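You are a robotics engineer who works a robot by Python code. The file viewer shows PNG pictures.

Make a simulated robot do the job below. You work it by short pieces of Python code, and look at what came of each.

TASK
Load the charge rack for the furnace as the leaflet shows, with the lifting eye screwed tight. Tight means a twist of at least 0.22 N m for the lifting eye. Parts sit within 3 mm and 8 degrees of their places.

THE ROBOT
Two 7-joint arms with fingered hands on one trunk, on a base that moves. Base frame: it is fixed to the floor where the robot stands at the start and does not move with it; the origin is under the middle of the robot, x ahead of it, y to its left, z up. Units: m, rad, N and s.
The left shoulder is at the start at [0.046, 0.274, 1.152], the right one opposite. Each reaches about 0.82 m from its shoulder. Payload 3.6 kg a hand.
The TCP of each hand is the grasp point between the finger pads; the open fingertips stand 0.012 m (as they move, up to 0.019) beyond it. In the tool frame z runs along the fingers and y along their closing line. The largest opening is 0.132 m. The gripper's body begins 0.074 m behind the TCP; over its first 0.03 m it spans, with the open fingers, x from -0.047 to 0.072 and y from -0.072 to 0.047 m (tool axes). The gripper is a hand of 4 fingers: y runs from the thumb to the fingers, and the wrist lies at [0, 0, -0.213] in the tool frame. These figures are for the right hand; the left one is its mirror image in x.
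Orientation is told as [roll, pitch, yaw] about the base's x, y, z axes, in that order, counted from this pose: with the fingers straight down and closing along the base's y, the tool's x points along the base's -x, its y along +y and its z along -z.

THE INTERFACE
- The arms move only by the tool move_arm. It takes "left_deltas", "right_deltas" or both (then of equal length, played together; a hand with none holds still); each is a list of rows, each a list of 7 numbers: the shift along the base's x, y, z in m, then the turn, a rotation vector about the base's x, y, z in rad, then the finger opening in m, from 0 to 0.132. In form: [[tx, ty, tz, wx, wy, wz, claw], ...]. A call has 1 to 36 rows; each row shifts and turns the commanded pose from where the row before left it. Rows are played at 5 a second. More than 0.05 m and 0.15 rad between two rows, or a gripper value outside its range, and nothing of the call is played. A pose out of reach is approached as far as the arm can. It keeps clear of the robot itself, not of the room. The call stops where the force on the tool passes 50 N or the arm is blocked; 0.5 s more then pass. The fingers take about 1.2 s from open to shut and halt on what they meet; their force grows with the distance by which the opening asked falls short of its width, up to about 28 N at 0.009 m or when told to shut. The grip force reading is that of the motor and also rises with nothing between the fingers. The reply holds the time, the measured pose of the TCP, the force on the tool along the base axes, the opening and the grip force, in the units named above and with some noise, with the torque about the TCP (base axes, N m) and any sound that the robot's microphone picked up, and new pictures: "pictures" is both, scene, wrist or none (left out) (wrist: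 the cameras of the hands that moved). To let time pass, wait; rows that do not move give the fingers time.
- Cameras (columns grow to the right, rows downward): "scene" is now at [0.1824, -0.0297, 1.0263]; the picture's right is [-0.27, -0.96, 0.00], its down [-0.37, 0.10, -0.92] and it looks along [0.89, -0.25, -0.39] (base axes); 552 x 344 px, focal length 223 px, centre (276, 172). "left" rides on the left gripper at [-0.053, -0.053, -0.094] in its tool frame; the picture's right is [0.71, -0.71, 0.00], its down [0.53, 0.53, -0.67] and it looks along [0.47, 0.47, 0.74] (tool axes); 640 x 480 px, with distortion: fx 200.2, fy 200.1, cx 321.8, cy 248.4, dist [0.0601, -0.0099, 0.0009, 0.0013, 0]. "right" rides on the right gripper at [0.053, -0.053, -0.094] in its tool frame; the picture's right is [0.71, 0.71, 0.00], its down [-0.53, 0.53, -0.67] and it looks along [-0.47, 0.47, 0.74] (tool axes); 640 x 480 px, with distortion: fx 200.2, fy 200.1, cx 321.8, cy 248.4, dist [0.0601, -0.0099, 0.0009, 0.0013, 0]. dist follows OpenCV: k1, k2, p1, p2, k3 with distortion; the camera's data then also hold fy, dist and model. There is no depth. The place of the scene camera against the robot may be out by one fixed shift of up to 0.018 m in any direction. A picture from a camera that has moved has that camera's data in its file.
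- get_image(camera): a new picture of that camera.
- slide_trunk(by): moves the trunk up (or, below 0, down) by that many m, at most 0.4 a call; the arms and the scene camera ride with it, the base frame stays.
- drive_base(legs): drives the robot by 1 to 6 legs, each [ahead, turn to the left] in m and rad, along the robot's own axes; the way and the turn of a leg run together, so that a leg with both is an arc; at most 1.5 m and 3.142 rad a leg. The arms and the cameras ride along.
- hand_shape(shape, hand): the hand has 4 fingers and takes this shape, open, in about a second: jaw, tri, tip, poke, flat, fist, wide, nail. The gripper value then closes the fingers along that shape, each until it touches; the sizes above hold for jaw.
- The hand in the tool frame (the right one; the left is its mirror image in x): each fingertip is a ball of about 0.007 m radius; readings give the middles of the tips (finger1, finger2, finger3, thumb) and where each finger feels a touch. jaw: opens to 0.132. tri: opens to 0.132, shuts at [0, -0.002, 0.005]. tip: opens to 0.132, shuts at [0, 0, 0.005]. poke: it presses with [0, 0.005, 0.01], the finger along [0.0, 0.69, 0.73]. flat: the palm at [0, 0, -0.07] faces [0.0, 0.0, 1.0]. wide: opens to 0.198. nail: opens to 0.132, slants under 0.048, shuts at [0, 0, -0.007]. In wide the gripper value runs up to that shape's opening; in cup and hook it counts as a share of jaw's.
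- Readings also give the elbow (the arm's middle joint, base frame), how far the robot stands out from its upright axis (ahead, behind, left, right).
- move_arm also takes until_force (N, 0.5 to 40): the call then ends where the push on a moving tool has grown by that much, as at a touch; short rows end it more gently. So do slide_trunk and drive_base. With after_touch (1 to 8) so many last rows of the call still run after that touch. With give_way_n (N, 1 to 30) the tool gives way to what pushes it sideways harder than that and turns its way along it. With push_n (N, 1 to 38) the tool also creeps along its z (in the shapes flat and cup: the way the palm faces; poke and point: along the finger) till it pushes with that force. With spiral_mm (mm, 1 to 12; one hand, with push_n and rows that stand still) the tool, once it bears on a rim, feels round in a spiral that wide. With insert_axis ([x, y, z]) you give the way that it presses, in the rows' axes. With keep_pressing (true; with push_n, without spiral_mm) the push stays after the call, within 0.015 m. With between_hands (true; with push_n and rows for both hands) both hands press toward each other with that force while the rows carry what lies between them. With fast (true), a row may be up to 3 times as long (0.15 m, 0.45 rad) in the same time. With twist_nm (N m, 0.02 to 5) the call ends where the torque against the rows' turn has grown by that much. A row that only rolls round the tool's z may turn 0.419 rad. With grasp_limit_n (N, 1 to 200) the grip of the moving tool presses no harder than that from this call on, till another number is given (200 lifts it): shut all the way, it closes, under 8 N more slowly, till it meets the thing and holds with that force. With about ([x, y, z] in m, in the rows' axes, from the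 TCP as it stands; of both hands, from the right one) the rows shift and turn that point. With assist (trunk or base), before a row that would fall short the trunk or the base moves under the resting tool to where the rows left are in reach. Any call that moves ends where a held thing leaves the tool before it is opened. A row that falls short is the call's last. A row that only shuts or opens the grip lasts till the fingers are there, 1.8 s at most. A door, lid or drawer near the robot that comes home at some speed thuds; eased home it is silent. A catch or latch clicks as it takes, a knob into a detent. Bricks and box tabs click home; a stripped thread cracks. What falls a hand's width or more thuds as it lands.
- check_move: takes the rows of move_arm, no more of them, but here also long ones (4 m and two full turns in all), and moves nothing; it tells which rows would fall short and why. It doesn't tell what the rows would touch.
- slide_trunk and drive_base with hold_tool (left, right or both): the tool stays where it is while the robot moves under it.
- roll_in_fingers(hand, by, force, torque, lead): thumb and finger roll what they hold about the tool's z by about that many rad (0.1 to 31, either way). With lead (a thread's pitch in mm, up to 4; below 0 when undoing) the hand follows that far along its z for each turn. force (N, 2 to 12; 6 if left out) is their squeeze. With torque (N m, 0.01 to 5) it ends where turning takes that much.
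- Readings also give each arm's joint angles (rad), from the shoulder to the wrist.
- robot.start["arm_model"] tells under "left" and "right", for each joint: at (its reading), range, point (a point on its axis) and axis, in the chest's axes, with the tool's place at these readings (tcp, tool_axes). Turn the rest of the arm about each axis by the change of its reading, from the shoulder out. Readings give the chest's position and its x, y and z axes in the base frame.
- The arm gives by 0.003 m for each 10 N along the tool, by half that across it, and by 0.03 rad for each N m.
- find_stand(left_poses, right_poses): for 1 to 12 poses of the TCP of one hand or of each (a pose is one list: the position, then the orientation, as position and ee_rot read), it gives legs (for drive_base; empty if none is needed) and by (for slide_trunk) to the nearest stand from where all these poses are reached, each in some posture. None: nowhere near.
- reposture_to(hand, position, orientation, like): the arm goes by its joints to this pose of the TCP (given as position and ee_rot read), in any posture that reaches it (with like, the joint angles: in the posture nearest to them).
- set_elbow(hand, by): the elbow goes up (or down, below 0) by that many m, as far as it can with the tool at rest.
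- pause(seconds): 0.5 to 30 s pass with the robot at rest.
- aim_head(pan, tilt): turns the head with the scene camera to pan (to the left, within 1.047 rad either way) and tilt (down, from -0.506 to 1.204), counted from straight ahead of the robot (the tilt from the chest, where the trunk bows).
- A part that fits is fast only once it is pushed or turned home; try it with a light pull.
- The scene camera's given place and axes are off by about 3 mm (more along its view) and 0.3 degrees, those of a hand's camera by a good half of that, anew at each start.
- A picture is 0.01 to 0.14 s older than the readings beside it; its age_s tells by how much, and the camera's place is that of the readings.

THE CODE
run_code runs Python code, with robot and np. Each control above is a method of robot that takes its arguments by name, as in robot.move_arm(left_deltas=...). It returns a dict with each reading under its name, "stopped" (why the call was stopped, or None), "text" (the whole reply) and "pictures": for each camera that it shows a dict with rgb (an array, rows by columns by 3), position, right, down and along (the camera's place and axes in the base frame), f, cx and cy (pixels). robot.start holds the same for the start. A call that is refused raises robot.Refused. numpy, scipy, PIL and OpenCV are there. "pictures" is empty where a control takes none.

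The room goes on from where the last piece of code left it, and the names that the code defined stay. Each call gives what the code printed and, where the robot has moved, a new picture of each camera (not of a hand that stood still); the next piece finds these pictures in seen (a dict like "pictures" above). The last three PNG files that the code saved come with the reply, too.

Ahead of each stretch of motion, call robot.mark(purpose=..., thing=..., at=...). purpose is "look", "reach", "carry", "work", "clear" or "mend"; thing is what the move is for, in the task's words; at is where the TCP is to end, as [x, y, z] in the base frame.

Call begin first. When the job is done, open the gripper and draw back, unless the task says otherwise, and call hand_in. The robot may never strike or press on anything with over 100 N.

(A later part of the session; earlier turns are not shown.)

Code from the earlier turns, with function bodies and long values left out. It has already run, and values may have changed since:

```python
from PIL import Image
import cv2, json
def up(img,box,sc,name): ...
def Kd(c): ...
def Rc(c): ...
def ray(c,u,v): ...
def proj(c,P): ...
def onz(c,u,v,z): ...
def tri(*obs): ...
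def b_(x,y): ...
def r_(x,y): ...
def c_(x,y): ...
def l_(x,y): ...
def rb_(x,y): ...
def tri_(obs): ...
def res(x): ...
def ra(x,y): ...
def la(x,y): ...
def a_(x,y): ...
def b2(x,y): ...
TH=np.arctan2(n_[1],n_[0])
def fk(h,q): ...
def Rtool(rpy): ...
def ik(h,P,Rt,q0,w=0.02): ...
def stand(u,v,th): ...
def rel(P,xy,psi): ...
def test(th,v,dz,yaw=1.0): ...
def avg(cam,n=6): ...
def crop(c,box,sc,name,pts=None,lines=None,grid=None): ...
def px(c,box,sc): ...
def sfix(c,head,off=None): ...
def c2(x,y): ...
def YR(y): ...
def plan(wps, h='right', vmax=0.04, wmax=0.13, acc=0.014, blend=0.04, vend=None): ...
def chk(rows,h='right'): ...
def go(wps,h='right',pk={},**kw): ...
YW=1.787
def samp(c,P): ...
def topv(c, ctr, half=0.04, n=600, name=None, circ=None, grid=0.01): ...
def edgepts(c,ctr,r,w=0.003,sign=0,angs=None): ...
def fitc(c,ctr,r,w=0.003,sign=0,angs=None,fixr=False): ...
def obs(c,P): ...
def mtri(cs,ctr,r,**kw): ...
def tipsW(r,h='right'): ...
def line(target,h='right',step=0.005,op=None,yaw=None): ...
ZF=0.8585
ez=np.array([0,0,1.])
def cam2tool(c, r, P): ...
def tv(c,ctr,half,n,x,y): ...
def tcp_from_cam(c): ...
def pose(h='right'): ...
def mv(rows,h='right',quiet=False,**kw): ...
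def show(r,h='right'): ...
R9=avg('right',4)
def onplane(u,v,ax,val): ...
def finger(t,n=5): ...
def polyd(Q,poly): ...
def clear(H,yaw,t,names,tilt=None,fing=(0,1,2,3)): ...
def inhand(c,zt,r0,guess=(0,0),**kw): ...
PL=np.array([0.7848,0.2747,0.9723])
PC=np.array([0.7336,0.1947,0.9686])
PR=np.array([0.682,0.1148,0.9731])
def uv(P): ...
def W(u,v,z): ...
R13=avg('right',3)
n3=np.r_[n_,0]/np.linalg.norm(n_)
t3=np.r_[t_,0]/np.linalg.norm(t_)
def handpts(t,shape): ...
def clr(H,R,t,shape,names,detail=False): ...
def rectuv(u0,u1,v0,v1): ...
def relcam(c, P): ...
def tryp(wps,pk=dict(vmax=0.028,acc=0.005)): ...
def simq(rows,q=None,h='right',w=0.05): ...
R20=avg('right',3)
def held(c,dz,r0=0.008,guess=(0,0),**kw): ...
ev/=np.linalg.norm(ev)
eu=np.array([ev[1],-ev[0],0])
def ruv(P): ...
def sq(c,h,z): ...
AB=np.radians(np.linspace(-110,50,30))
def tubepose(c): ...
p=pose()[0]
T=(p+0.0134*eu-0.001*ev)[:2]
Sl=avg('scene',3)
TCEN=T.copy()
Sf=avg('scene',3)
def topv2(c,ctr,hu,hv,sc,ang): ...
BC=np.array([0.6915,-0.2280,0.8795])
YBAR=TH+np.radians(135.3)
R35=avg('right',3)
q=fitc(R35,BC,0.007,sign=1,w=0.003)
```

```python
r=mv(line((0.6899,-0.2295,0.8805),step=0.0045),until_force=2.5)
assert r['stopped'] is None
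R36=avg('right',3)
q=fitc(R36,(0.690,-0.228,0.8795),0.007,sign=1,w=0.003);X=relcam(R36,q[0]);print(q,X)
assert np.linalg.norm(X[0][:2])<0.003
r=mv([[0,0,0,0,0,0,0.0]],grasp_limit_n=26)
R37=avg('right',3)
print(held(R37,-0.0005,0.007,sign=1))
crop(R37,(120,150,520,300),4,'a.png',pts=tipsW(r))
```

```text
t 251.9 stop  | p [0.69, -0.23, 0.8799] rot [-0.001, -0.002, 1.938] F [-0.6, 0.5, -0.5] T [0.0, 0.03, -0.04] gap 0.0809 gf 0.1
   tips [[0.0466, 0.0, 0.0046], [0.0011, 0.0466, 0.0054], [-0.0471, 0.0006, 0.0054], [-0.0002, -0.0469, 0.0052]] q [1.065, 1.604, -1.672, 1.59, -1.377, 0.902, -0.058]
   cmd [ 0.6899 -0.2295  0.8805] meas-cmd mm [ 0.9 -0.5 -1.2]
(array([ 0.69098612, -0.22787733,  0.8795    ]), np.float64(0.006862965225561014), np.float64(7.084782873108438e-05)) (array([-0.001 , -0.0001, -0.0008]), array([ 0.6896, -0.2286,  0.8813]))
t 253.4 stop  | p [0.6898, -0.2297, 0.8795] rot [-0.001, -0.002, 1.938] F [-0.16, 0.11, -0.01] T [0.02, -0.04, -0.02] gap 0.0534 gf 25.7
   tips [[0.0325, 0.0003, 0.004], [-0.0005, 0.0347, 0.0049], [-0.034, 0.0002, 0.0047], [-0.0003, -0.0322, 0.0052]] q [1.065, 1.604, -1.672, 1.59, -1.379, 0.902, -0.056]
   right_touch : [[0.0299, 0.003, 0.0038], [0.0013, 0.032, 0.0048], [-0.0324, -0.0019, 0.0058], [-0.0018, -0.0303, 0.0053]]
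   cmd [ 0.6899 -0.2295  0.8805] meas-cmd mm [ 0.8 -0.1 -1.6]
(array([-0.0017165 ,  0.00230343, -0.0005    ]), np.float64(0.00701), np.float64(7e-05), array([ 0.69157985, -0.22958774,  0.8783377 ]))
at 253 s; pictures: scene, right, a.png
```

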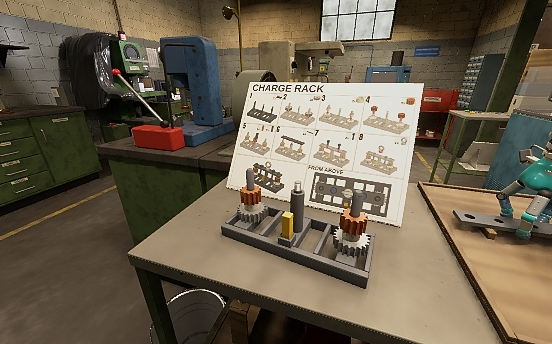

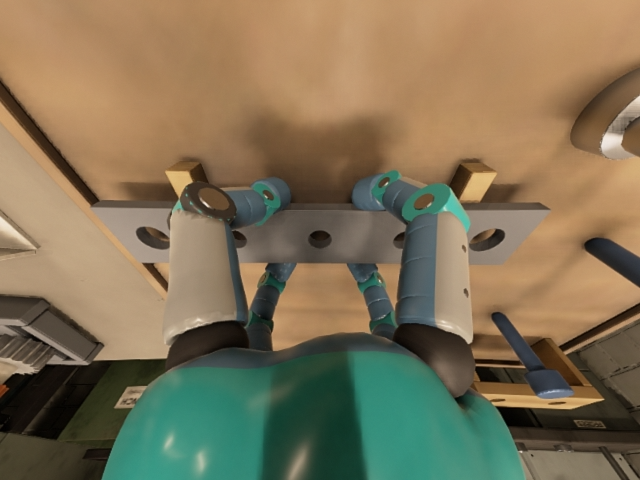

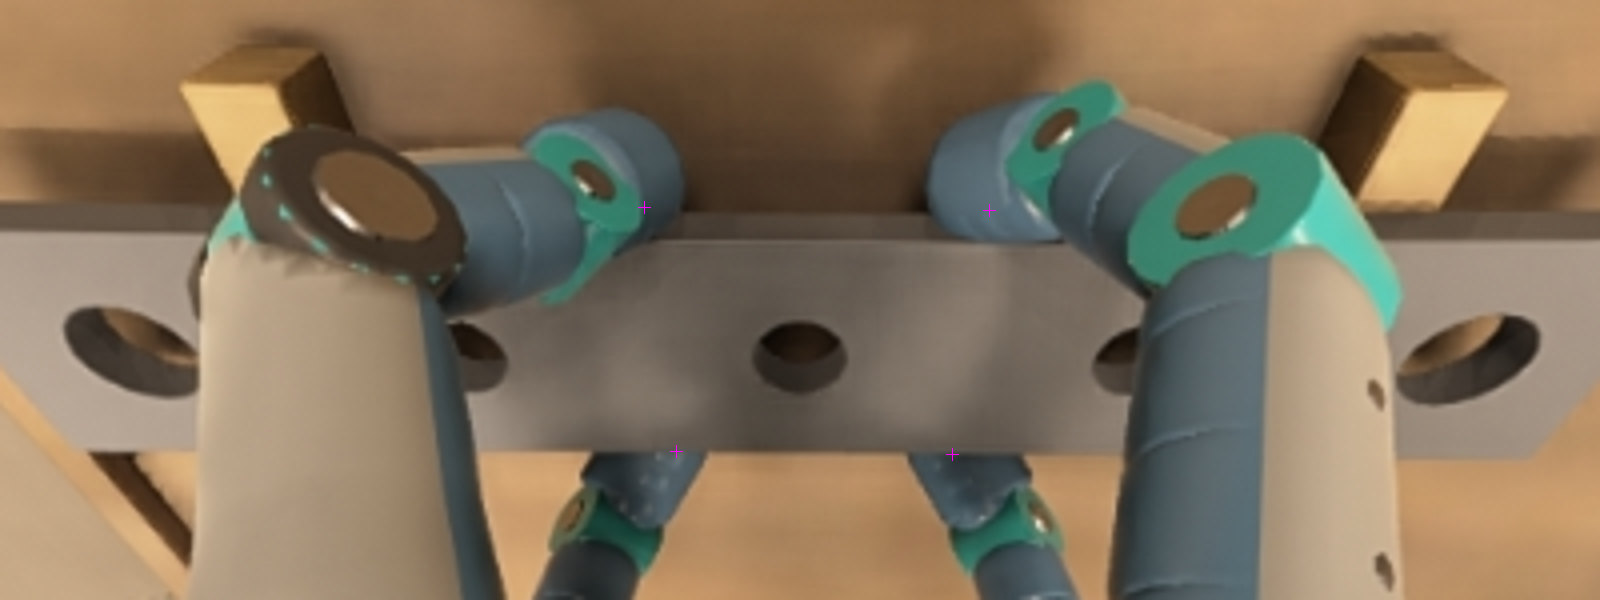

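```python
robot.mark(purpose='carry',thing='top bar',at=[0.734,0.193,0.956])
p=pose()[0]
r=go([(p+0.03*ez,None,None),(p+0.06*ez-0.01*n3,None,None)],pk=dict(vmax=0.008,acc=0.003))
R38=avg('right',3)
def barpose(c,dz=0.0):
    p,Rt=tcp_from_cam(c);d=Rt@np.array([-1,-1,0])/2**.5;d[2]=0;d/=np.linalg.norm(d)
    o=[]
    for k,r0 in((1,0.0085),(0,0.007),(-1,0.0085)):
        g=p+np.array([-0.001,0.002,dz])+k*0.0955*d
        a0=np.arctan2(d[1],d[0])+(0 if k>=0 else np.pi)
        q=fitc(c,g,r0,sign=1,w=0.003,angs=None if k==0 else a0+np.radians(np.linspace(-120,120,36)))
        o.append(q)
    H_=np.array([q[0] for q in o]);v=H_[0]-H_[2]
    return H_,[round(q[1],4) for q in o],[round(q[2],5) for q in o],np.degrees(np.arctan2(v[1],v[0])),np.linalg.norm(v),p
for c in(R37,R38):
    o=barpose(c);print((o[0]-o[5]).round(4),o[1:5])
```

```text
t 255.9 stop  | p [0.681, -0.2254, 0.9398] rot [-0.001, -0.002, 1.938] F [-0.1, 0.0, -5.3] T [-0.01, 0.01, 0.02] gap 0.0539 gf 26.1
   tips [[0.0325, 0.0003, 0.004], [0.0001, 0.0342, 0.005], [-0.034, 0.0002, 0.0047], [-0.0003, -0.0322, 0.0052]] q [1.141, 1.731, -1.613, 1.717, -1.377, 1.033, -0.028]
   right_touch : [[0.0287, 0.002, 0.0039], [0.003, 0.0321, 0.0048], [-0.0321, -0.0017, 0.0047], [-0.0018, -0.0296, 0.0053]]
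   cmd [ 0.6808 -0.2254  0.9405] meas-cmd mm [ 1.6  0.1 -0.1]
[[ 0.0383  0.0904  0.    ]
 [-0.0013  0.0021  0.    ]
 [-0.0411 -0.0864  0.    ]] ([np.float64(0.0086), np.float64(0.007), np.float64(0.0085)], [np.float64(7e-05), np.float64(7e-05), np.float64(7e-05)], np.float64(65.80382145008937), np.float64(0.19386543328323178))
[[ 0.0378  0.0909  0.    ]
 [-0.001   0.002   0.    ]
 [-0.0408 -0.0865  0.    ]] ([np.float64(0.0086), np.float64(0.0072), np.float64(0.0086)], [np.float64(7e-05), np.float64(0.00013), np.float64(9e-05)], np.float64(66.09210075322399), np.float64(0.19406186549146032))
at 256 s; pictures: scene, right
```

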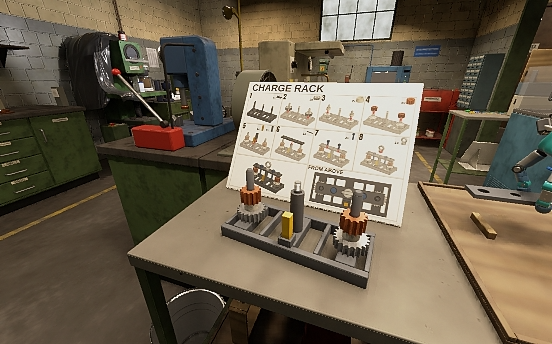

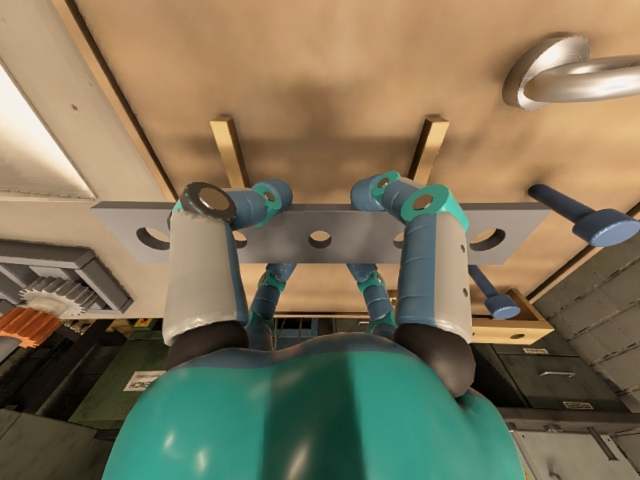

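```python
YT=YBAR+(np.radians(57.26)-np.radians(66.05));print(YT)
C=np.r_[TCEN,1.03]
r=go([(W(0.68,0.085,1.0),None,None),(W(0.59,0.14,1.04),None,None),(C-0.028*eu-0.08*ev+0.015*ez,YT,None),(C-0.028*eu,YT,None)],pk=dict(vmax=0.026,acc=0.004))
V26=avg('right',4)
o=barpose(V26,0.0015);print(o[0].round(4),o[1:6])
Image.fromarray(np.hstack([topv(V26,P,half=.015,n=450,circ=[.0042,.007]) for P in (PL,PC,PR)])).save('a.png')
```

```text
1.7810574177554377
t 262.4 stop  | p [0.7097, 0.2082, 1.0286] rot [-0.005, -0.004, 1.785] F [-0.1, -0.3, -4.2] T [0.02, -0.03, -0.03] gap 0.0539 gf 26.0
   tips [[0.0325, 0.0003, 0.004], [0.0001, 0.0342, 0.005], [-0.034, 0.0002, 0.0047], [-0.0003, -0.0322, 0.0052]] q [1.564, 0.82, -1.431, 1.703, -1.457, 1.417, 1.15]
   right_touch : [[0.0287, 0.0026, 0.0042], [0.0021, 0.0316, 0.0054], [-0.0312, -0.0024, 0.0057], [-0.0012, -0.0286, 0.0049]]
   cmd [0.7099 0.2081 1.03  ] meas-cmd mm [ 0.2 -0.1 -1.6]
[[0.7622 0.2901 1.0298]
 [0.7104 0.2095 1.0298]
 [0.659  0.1294 1.0298]] ([np.float64(0.0084), np.float64(0.0068), np.float64(0.0084)], [np.float64(6e-05), np.float64(4e-05), np.float64(7e-05)], np.float64(57.306252204687624), np.float64(0.19094703642324956), array([0.71045593, 0.20789801, 1.02825282]))
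at 262 s; pictures: scene, right, a.png
```

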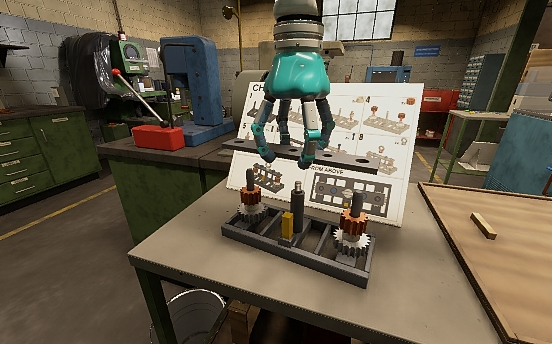

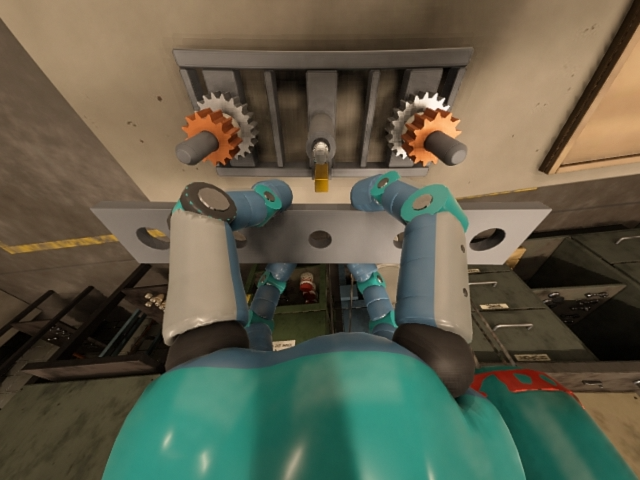

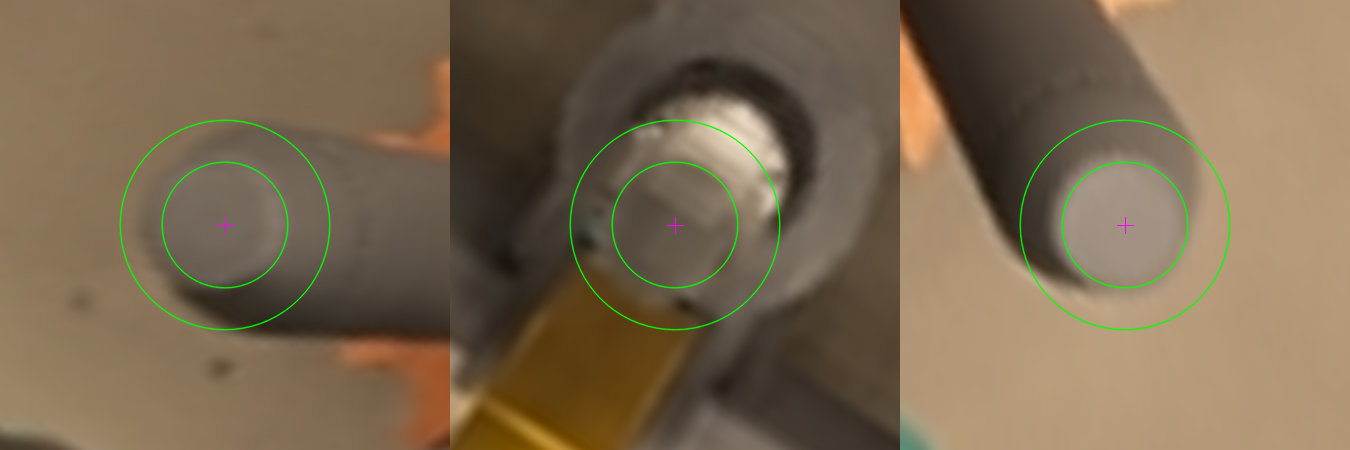

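```python
T=pose()[0][:2]+[0.0231,-0.0143]
r=go([((*T,1.012),None,None),((*T,0.995),None,None)],pk=dict(vmax=0.01,acc=0.004),quiet=True)
r=mv(line((*T,0.955),step=0.003),until_force=4)
V27=avg('right',3);Sm=avg('scene',3)
crop(Sm,(210,140,400,260),7,'a.png');crop(V27,(80,170,560,300),3,'b.png')
```

```text
t 267.9 stop stopped in row 14 (right hand): the force on the tool changed by as mu | p [0.7321, 0.1943, 0.9549] rot [-0.005, -0.004, 1.785] F [-1.2, -0.2, -2.5] T [-0.03, -0.02, 0.0] gap 0.0538 gf 26.2
   tips [[0.0325, 0.0003, 0.004], [-0.0009, 0.0344, 0.0041], [-0.034, 0.0002, 0.0047], [-0.0003, -0.0322, 0.0052]] q [1.442, 0.78, -1.489, 1.599, -1.562, 1.318, 1.066]
   right_touch : [[0.029, 0.0021, 0.0042], [0.0017, 0.0313, 0.0042], [-0.0304, -0.0017, 0.0054], [-0.0021, -0.0303, 0.0042]]
   cmd [0.733  0.1938 0.9554] meas-cmd mm [0.1 0.3 0. ]
at 268 s; pictures: scene, right, a.png, b.png
```

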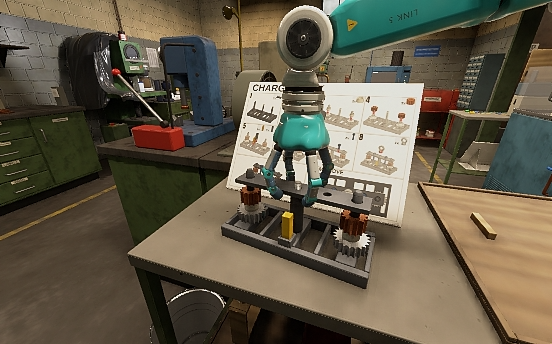

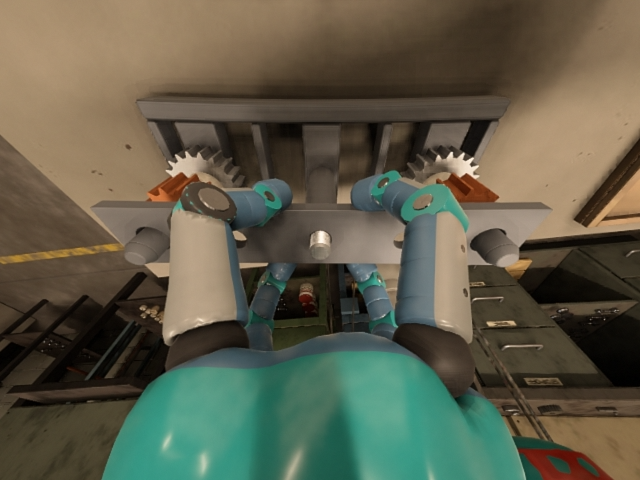

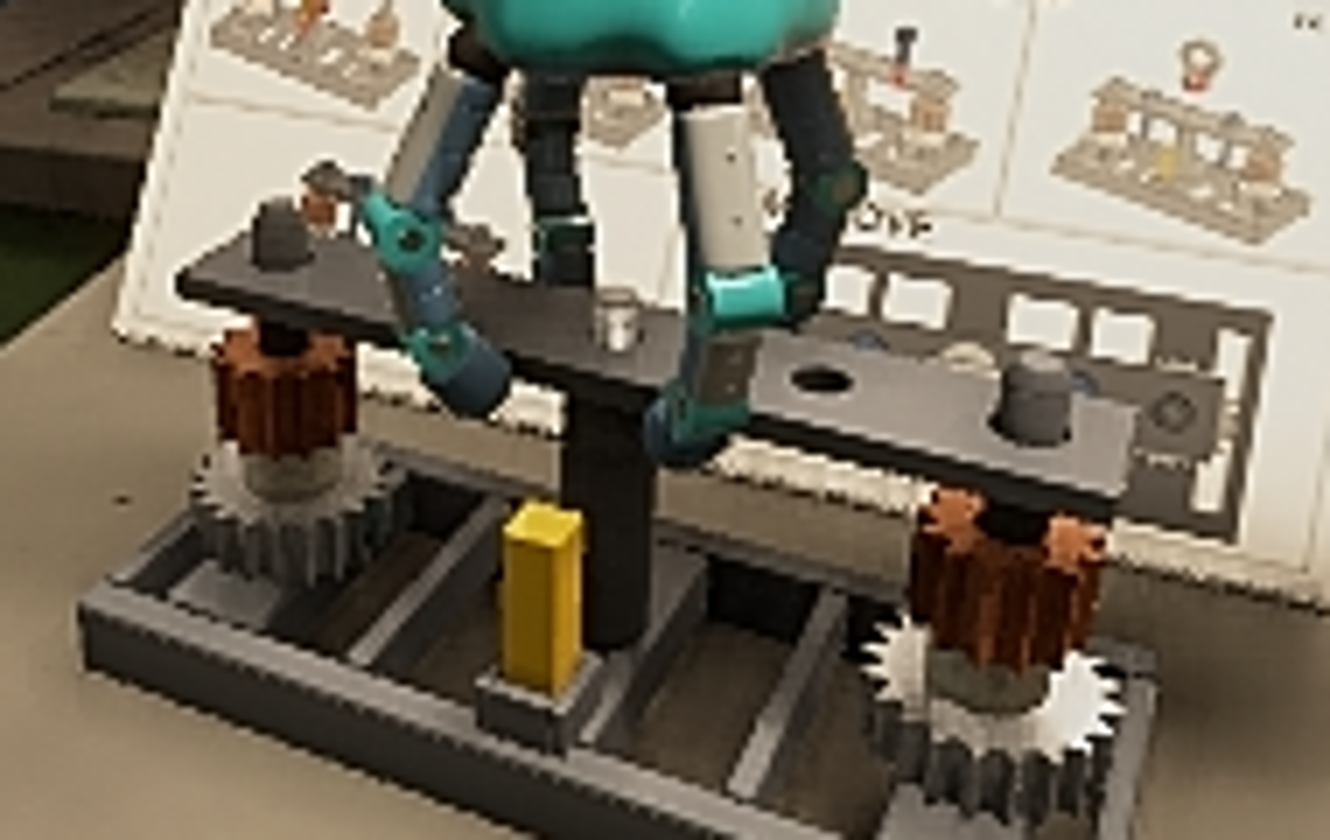

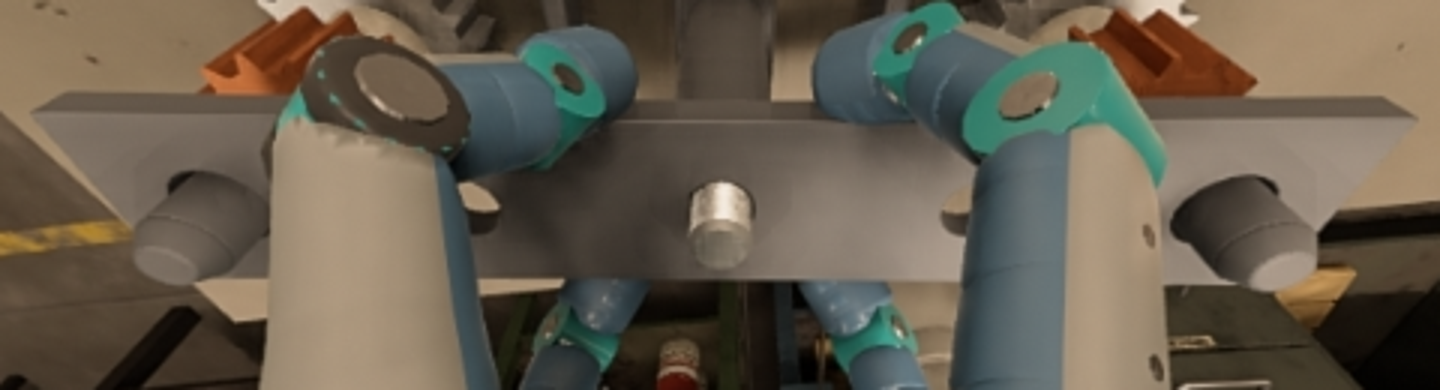

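```python
robot.mark(purpose='clear',thing='top bar',at=[*T.round(4),1.03])
r=mv([[0,0,0,0,0,0,0.078]])
V28=avg('right',3)
r=go([((*T,1.0),None,None),(np.r_[T,1.04]-0.012*eu-0.012*ev,None,0.06)],pk=dict(vmax=0.016,acc=0.005),quiet=True)
V29=avg('right',4);Sn=avg('scene',3);crop(Sn,(210,160,390,295),7,'a.png')
robot.mark(purpose='reach',thing='first blue pin',at=[0.5153,-0.3432,0.919])
r=go([((0.65,0.0,1.06),None,0.045),((0.55,-0.29,1.03),YW,0.040),((0.5153,-0.3432,0.995),YW,0.040),((0.5153,-0.3432,0.96),YW,0.040)],pk=dict(vmax=0.034,acc=0.004))
R39=avg('right',3)
topv(R39,(0.5153,-0.3432,0.9205),half=.03,n=600,name='b.png',circ=[.0095])
```

```text
t 269.2 stop  | p [0.7319, 0.1939, 0.9548] rot [-0.005, -0.004, 1.785] F [0.1, -0.35, -0.38] T [0.0, 0.02, -0.03] gap 0.0785 gf 0.1
   tips [[0.0459, 0.0002, 0.0052], [0.0004, 0.0465, 0.0052], [-0.0461, -0.0004, 0.0051], [0.0002, -0.0456, 0.0052]] q [1.44, 0.782, -1.489, 1.6, -1.562, 1.316, 1.066]
   cmd [0.733  0.1938 0.9554] meas-cmd mm [ 0.5 -0.4 -0.1]
t 276.7 stop  | p [0.5149, -0.3422, 0.9596] rot [-0.004, -0.001, 1.793] F [0.0, 0.1, 0.4] T [0.01, -0.01, 0.0] gap 0.04 gf 0.0
   tips [[0.0271, 0.0008, 0.0045], [0.0, 0.0275, 0.0046], [-0.0264, 0.0001, 0.0052], [-0.0004, -0.0275, 0.0065]] q [1.134, 2.222, -1.881, 1.878, -1.257, 0.874, -0.34]
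   cmd [ 0.5153 -0.3432  0.96  ] meas-cmd mm [ 0.2  0.7 -0.4]
at 277 s; pictures: scene, right, a.png, b.png
```

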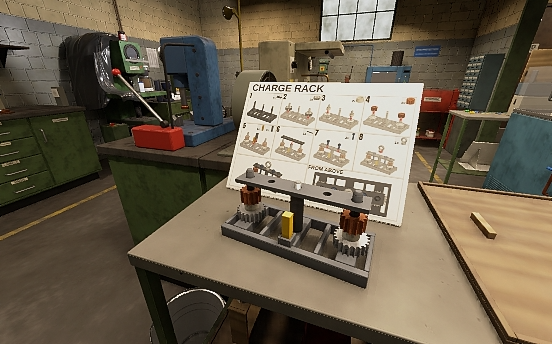

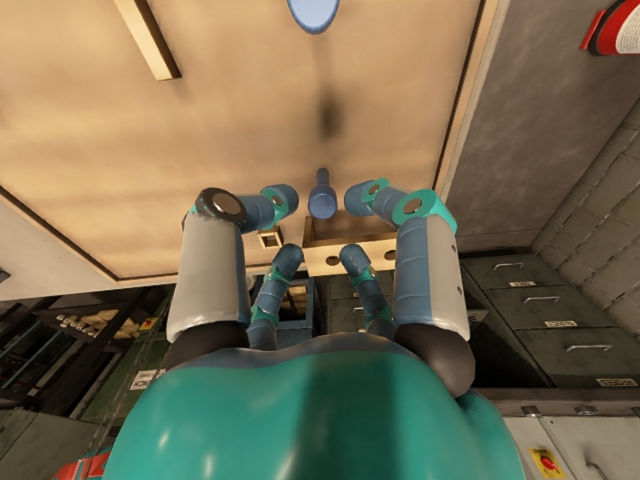

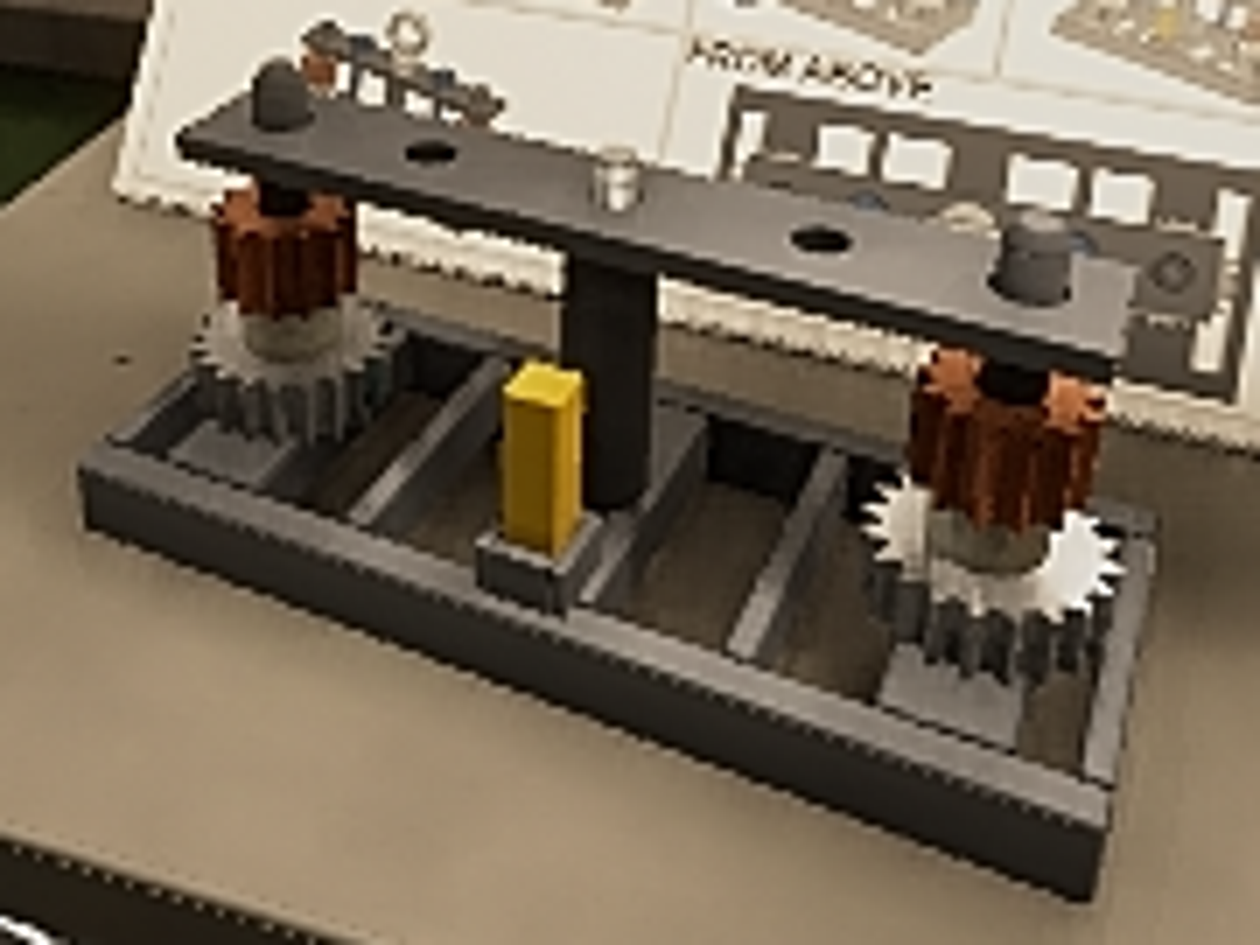

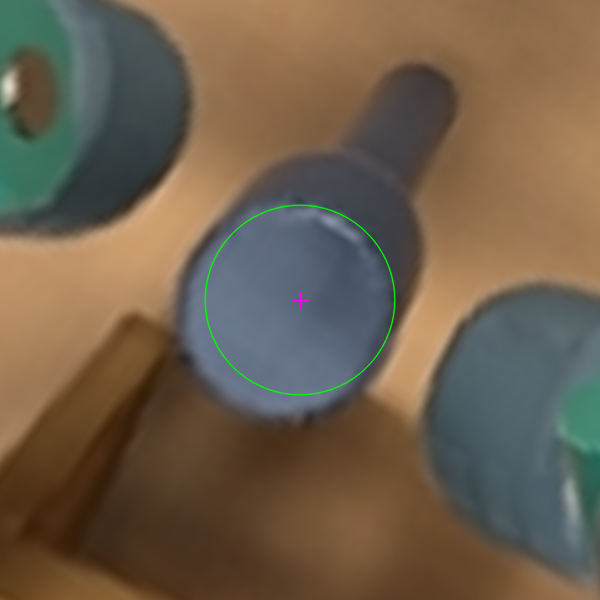

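```python
qb=fitc(R39,(0.5145,-0.342,ZF),0.006,sign=1,w=0.003,angs=AB);print(qb)
qb=fitc(R39,(0.5145,-0.342,ZF),0.0058,sign=1,w=0.002,angs=AB,fixr=True);print(qb,relcam(R39,qb[0]))
X=relcam(R39,(0.514,-0.3415,0.9205));print(X)
X=(X[1]+relcam(R39,qb[0])[1])/2
r=mv(line((X[0],X[1],0.920),step=0.0035),until_force=2)
R40=avg('right',3)
qb=fitc(R40,(0.5145,-0.342,ZF),0.0058,sign=1,w=0.002,angs=AB,fixr=True);print(qb,relcam(R40,qb[0]))
Image.fromarray(np.hstack([topv(R40,(0.5145,-0.342,0.9205),half=.03,n=600,circ=[.0105]),crop(R40,(280,160,360,260),6,None,pts=tipsW(r))])).save('a.png')
print(relcam(R40,(0.5145,-0.342,0.9205)))
```

```text
(array([ 0.51413953, -0.34165604,  0.8585    ]), np.float64(0.006317515926346407), np.float64(4.1011608880218425e-05))
(array([ 0.51467079, -0.3420138 ,  0.8585    ]), 0.0058, np.float64(0.00013591417517585546)) (array([0.    , 0.0018, 0.1011]), array([ 0.5136, -0.3436,  0.8589]))
(array([-0.0006,  0.002 ,  0.0391]), array([ 0.5132, -0.343 ,  0.9209]))
t 280.1 stop  | p [0.5132, -0.3431, 0.9207] rot [-0.004, -0.001, 1.793] F [0.1, -0.1, 0.5] T [-0.02, 0.0, 0.03] gap 0.04 gf 0.2
   tips [[0.0271, 0.0008, 0.0045], [0.0, 0.0275, 0.0046], [-0.0264, 0.0001, 0.0052], [-0.0004, -0.0275, 0.0065]] q [1.087, 2.135, -1.963, 1.847, -1.253, 0.735, -0.335]
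   cmd [ 0.5134 -0.3433  0.92  ] meas-cmd mm [-0.  -0.5  0.2]
(array([ 0.51457843, -0.34301882,  0.8585    ]), 0.0058, np.float64(0.0001124188243663329)) (array([-0.0001, -0.0011,  0.0613]), array([ 0.5145, -0.3429,  0.8587]))
(array([-0.001 , -0.0015, -0.0007]), array([ 0.5146, -0.342 ,  0.9207]))
at 280 s; pictures: scene, right, a.png
```

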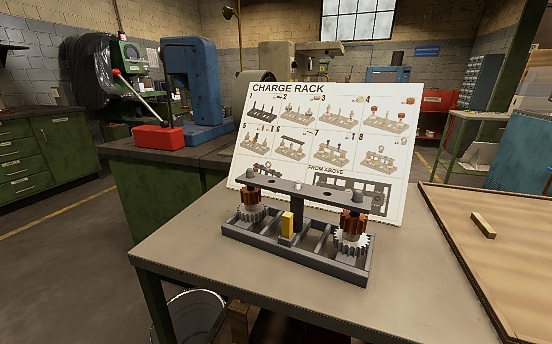

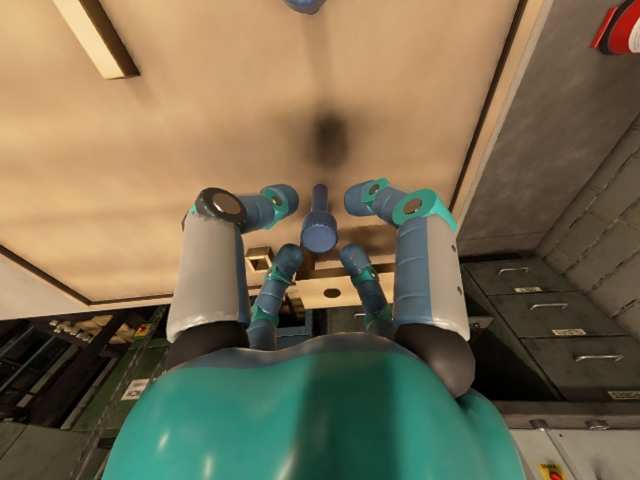

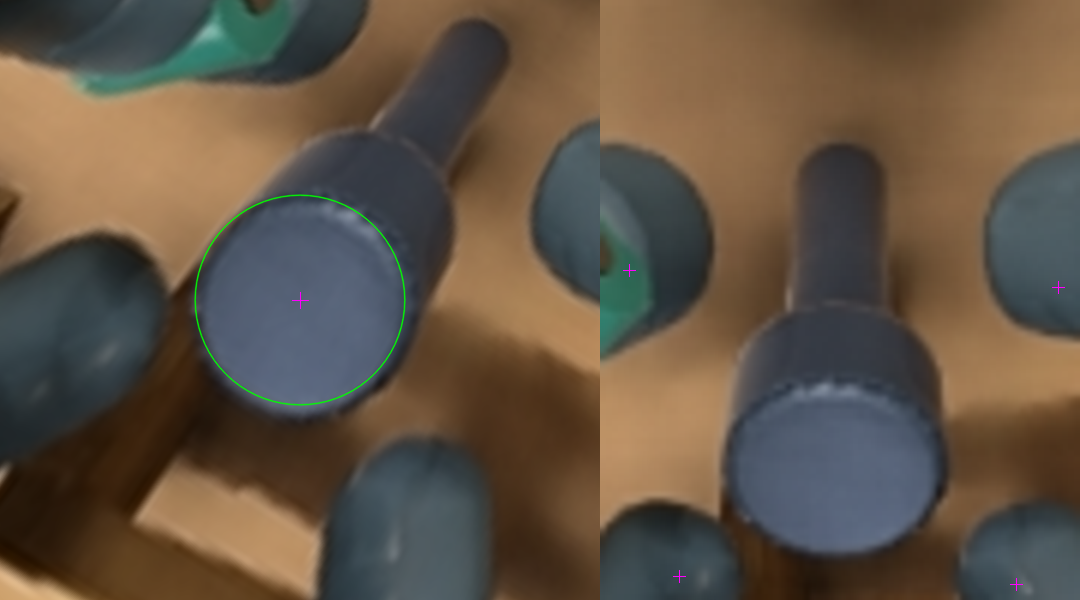

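```python
r=mv([[0.0004,0.0009,-0.0012,0,0,0,0.031],[0,0,0,0,0,0,0.026],[0,0,0,0,0,0,0.0]],grasp_limit_n=12)
R41=avg('right',3)
def foot(c,dz=-0.0605,r0=0.0062):
    p=tcp_from_cam(c)[0];q=fitc(c,p+[-0.0005,0.001,dz],r0,w=0.003,angs=AB,fixr=True);return (q[0]-p).round(4),round(q[2],5),p.round(4)
print(foot(R41))
assert 0.012<r['right_finger_gap']<0.026
robot.mark(purpose='carry',thing='first blue pin',at=[0.760,0.236,0.967])
p=pose()[0]
r=go([(p+0.03*ez,None,None),(p+0.09*ez,None,None)],pk=dict(vmax=0.012,acc=0.004),quiet=True)
R42=avg('right',3);print(foot(R42))
HL=np.r_[TCEN,0]+0.050*ev+[0,0.0005,0];HR=np.r_[TCEN,0]-0.050*ev+[0,0.0005,0]
r=go([((0.54,-0.29,1.05),None,None),((0.66,0.05,1.085),None,None),(HL-0.016*eu+1.08*ez,YW,None),(HL-0.014*eu+1.045*ez,YW,None)],pk=dict(vmax=0.034,acc=0.005))
V30=avg('right',4);So=avg('scene',4);print(foot(V30))
crop(V30,(280,130,370,270),8,'a.png');crop(So,(240,125,310,215),10,'b.png')
```

```text
t 281.6 stop  | p [0.5118, -0.3422, 0.9173] rot [-0.004, -0.001, 1.793] F [0.27, -0.16, 0.15] T [0.01, 0.0, -0.02] gap 0.0158 gf 11.8
   tips [[0.0165, 0.0001, 0.0053], [-0.0001, 0.0164, 0.0047], [-0.0152, 0.0002, 0.0049], [-0.0004, -0.0136, 0.0057]] q [1.086, 2.129, -1.963, 1.85, -1.258, 0.73, -0.328]
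   right_touch : [[0.0125, 0.0002, 0.0058], [0.0001, 0.012, 0.0049], [-0.0099, 0.0015, 0.0051], [-0.0002, -0.0086, 0.0054]]
   cmd [ 0.5138 -0.3424  0.9188] meas-cmd mm [-1.1 -0.6 -0.5]
(array([-0.0011, -0.0001, -0.0605]), np.float64(4e-05), array([ 0.5137, -0.3437,  0.9193]))
(array([-0.0017,  0.0006, -0.0605]), np.float64(7e-05), array([ 0.5147, -0.3427,  1.0094]))
t 289.6 stop  | p [0.7481, 0.2442, 1.0444] rot [-0.003, -0.004, 1.793] F [-0.1, -0.9, -0.9] T [0.04, 0.0, 0.01] gap 0.0168 gf 12.3
   tips [[0.0158, 0.0003, 0.0046], [0.0004, 0.0164, 0.0051], [-0.0135, 0.0008, 0.0057], [-0.0009, -0.0129, 0.0054]] q [1.588, 0.674, -1.379, 1.435, -1.449, 1.494, 1.028]
   right_touch : [[0.012, 0.0001, 0.0043], [-0.0002, 0.0115, 0.0044], [-0.0096, 0.0003, 0.0049], [0.0002, -0.0101, 0.005]]
   cmd [0.7487 0.2431 1.045 ] meas-cmd mm [-0.   0.4 -0.1]
(array([-0.0016,  0.0009, -0.0605]), np.float64(4e-05), array([0.7492, 0.2428, 1.0455]))
at 290 s; pictures: scene, right, a.png, b.png
```

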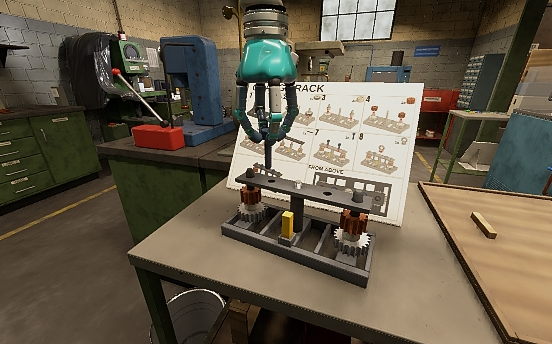

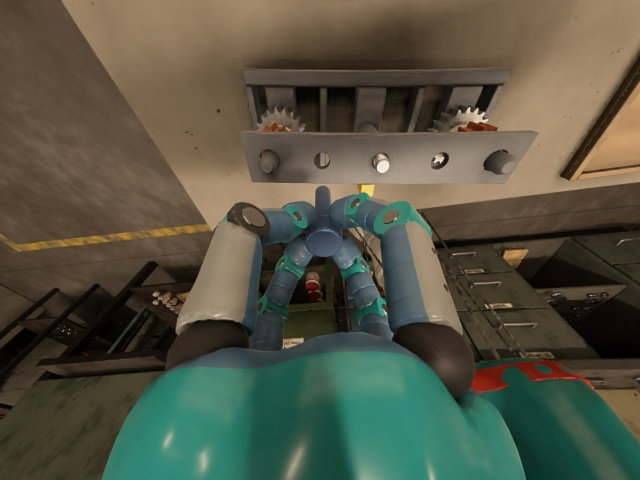

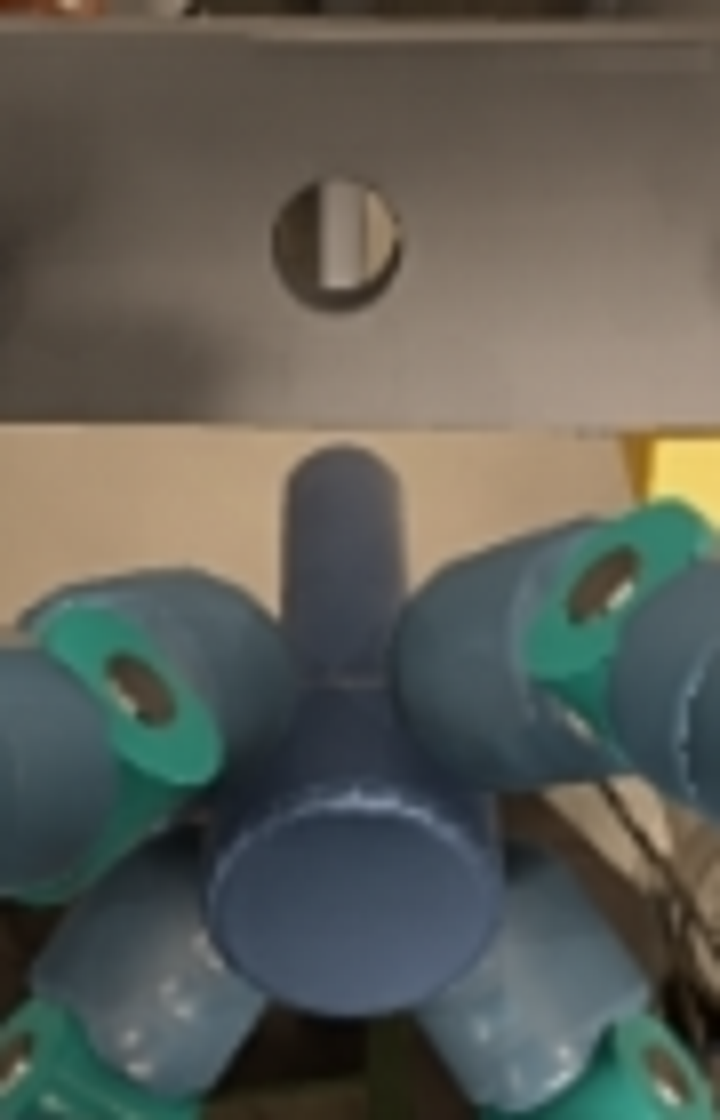

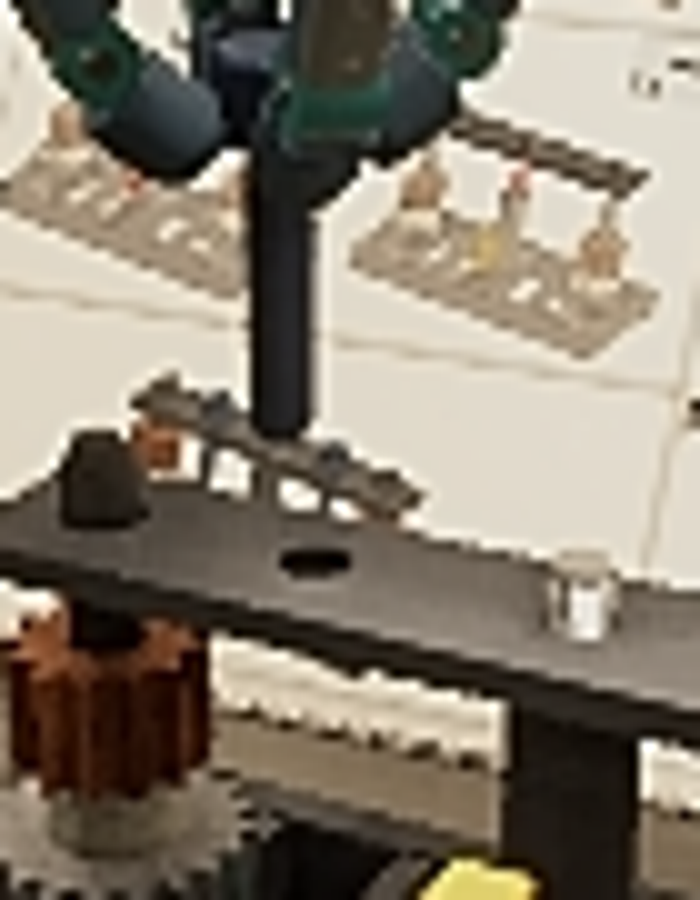

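```python
def holes(c,z=0.955):
    for it in range(2):
        a=fitc(c,HL+z*ez,0.007,sign=1,w=0.003);b=fitc(c,HR+z*ez,0.007,sign=1,w=0.003)
        L=np.linalg.norm(a[0]-b[0]);print(round(z,4),a[0].round(4),b[0].round(4),round(a[1],4),round(b[1],4),round(a[2],5),round(b[2],5),round(L,4))
        z=c['position'][2]-(c['position'][2]-z)*0.1004/L
    return a[0],b[0]
A=px(V30,(280,130),8)
print(onz(*A(337,243),0.955))
hl,hr=holes(V30)
o=barpose(R38,0.0015);d=o[0][0]-o[0][2];d/=np.linalg.norm(d)
print('inner spacing',np.linalg.norm(fitc(R35,BC+0.05*t3,0.007,sign=1,angs=np.radians(np.linspace(130,300,20)),fixr=True)[0]-fitc(R35,BC-0.05*t3,0.007,sign=1,angs=np.radians(np.linspace(130,300,20)),fixr=True)[0]))
ft=foot(V30);print(ft[0]+ft[2],fitc(V30,ft[0]+ft[2],0.0062,w=0.002,angs=np.radians(np.linspace(-125,60,30))))
Sof=sfix(So,0.177);Bq=px(Sof,(240,125),10)
P1_=tri(A(337,243),Bq(314,561));P2_=tri(obs(V30,ft[0]+ft[2]),Bq(282,428));print(P1_,P2_,P1_[0]-P2_[0])
```

```text
[0.76110271 0.23612669 0.955     ]
0.955 [0.7608 0.2363 0.955 ] [0.7054 0.1511 0.955 ] 0.0072 0.007 0.0001 5e-05 0.1016
0.9572 [0.7614 0.2359 0.9572] [0.7067 0.1518 0.9572] 0.0071 0.007 9e-05 5e-05 0.1004
inner spacing 0.10090452287357016
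[0.7476 0.2437 0.985 ] (array([0.74781984, 0.24362138, 0.985     ]), np.float64(0.006024603180771871), np.float64(4.515650754760102e-05))
(array([0.7604, 0.2361, 0.9526]), [[0.5, -0.3], [-0.3, -0.0]]) (array([0.7469, 0.2428, 0.9836]), [[1.3, -0.7], [-0.7, -0.2]]) [ 0.0135 -0.0067 -0.031 ]
at 290 s; pictures: none, as the robot has not moved
```

```python
T=pose()[0][:2]+[0.0134,-0.0073];print(T)
r=go([((*T,1.026),None,None)],pk=dict(vmax=0.007,acc=0.004),quiet=True)
r=mv(line((*T,1.0),step=0.003),until_force=2)
if r['stopped'] is None:
    r=mv(line((*T,0.965),step=0.005),until_force=2.5)
Sp=avg('scene',3);crop(Sp,(230,135,330,235),8,'a.png')
```

```text
[0.76209979 0.23583079]
t 294.1 stop  | p [0.7609, 0.2373, 1.0007] rot [-0.003, -0.004, 1.793] F [0.1, -0.7, -1.2] T [0.02, 0.06, -0.01] gap 0.0168 gf 12.3
   tips [[0.0158, 0.0003, 0.0046], [0.0004, 0.0164, 0.0051], [-0.0135, 0.0008, 0.0057], [-0.0009, -0.0129, 0.0054]] q [1.518, 0.651, -1.412, 1.382, -1.501, 1.429, 0.981]
   right_touch : [[0.0114, 0.0005, 0.0051], [0.0007, 0.0117, 0.0054], [-0.0099, -0.0002, 0.0052], [-0.0004, -0.0097, 0.0049]]
   cmd [0.7621 0.2358 1.    ] meas-cmd mm [-0.5  0.9  1.4]
t 296.2 stop stopped in row 7 (right hand): the force on the tool changed by as muc | p [0.7601, 0.2364, 0.9711] rot [-0.004, -0.004, 1.793] F [0.4, 0.2, -1.0] T [0.02, 0.02, -0.04] gap 0.0169 gf 11.9
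   tips [[0.0155, 0.0002, 0.0046], [0.0004, 0.0164, 0.0051], [-0.0135, 0.0008, 0.0057], [-0.0009, -0.0129, 0.0054]] q [1.473, 0.628, -1.436, 1.368, -1.538, 1.384, 0.981]
   right_touch : [[0.0121, -0.0005, 0.0044], [-0.0004, 0.0121, 0.0049], [-0.0095, 0.0005, 0.0055], [0.0002, -0.0097, 0.006]]
   cmd [0.7621 0.2358 0.9708] meas-cmd mm [-1.1  0.6  0. ]
at 296 s; pictures: scene, right, a.png
```

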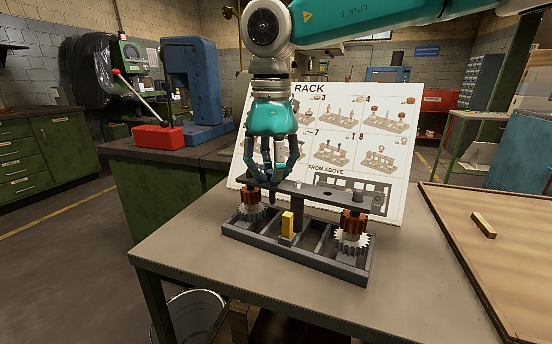

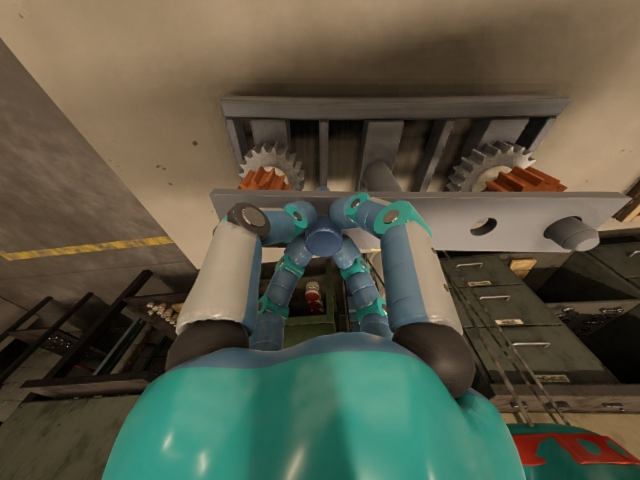

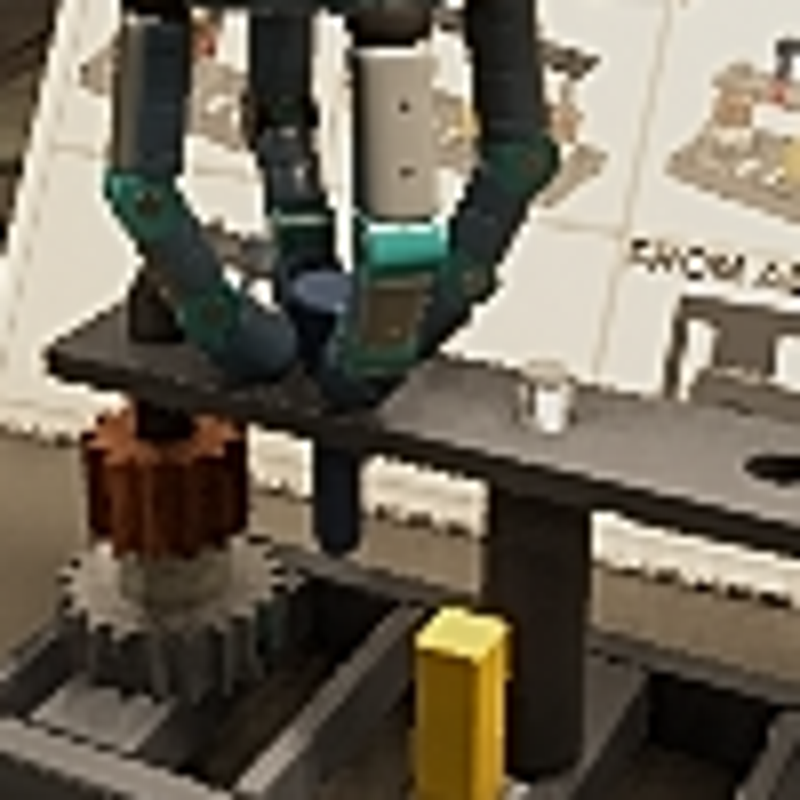

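```python
robot.mark(purpose='clear',thing='first blue pin',at=[*T.round(4),1.03])
r=mv([[0,0,0,0,0,0,0.036]],quiet=True)
V31=avg('right',3)
r=go([((*T,1.005),None,None),(np.r_[T,1.04]-0.012*eu-0.015*ev,None,0.04)],pk=dict(vmax=0.014,acc=0.005),quiet=True)
V32=avg('right',4);Sn=avg('scene',3);crop(Sn,(210,160,390,295),7,'a.png')
robot.mark(purpose='reach',thing='second blue pin',at=[0.598,-0.391,0.919])
r=go([((0.66,0.0,1.06),None,None),((0.607,-0.34,1.03),YW,0.040),((0.5975,-0.391,0.995),YW,0.040),((0.5975,-0.391,0.96),YW,0.040)],pk=dict(vmax=0.034,acc=0.004))
R43=avg('right',3)
qb=fitc(R43,(0.5975,-0.3905,ZF),0.0062,sign=1,w=0.003,angs=AB,fixr=True);print(qb,relcam(R43,qb[0]))
topv(R43,(*qb[0][:2],0.9205),half=.03,n=600,name='b.png',circ=[.0105])
```

```text
t 305.5 stop  | p [0.5944, -0.3901, 0.9594] rot [-0.004, -0.004, 1.793] F [-0.8, -0.3, 0.0] T [-0.02, 0.01, 0.03] gap 0.0385 gf 0.1
   tips [[0.0263, 0.0002, 0.0049], [-0.0006, 0.026, 0.0056], [-0.0262, -0.0001, 0.006], [-0.0005, -0.0267, 0.0043]] q [1.002, 1.969, -1.71, 1.466, -1.049, 0.976, -0.525]
   cmd [ 0.5975 -0.391   0.96  ] meas-cmd mm [-2.4  1.1 -1. ]
(array([ 0.59717335, -0.38839152,  0.8585    ]), 0.0062, np.float64(4.262530151360764e-05)) (array([ 0.0008, -0.0011,  0.1001]), array([ 0.5987, -0.3916,  0.8599]))
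at 306 s; pictures: scene, right, a.png, b.png
```

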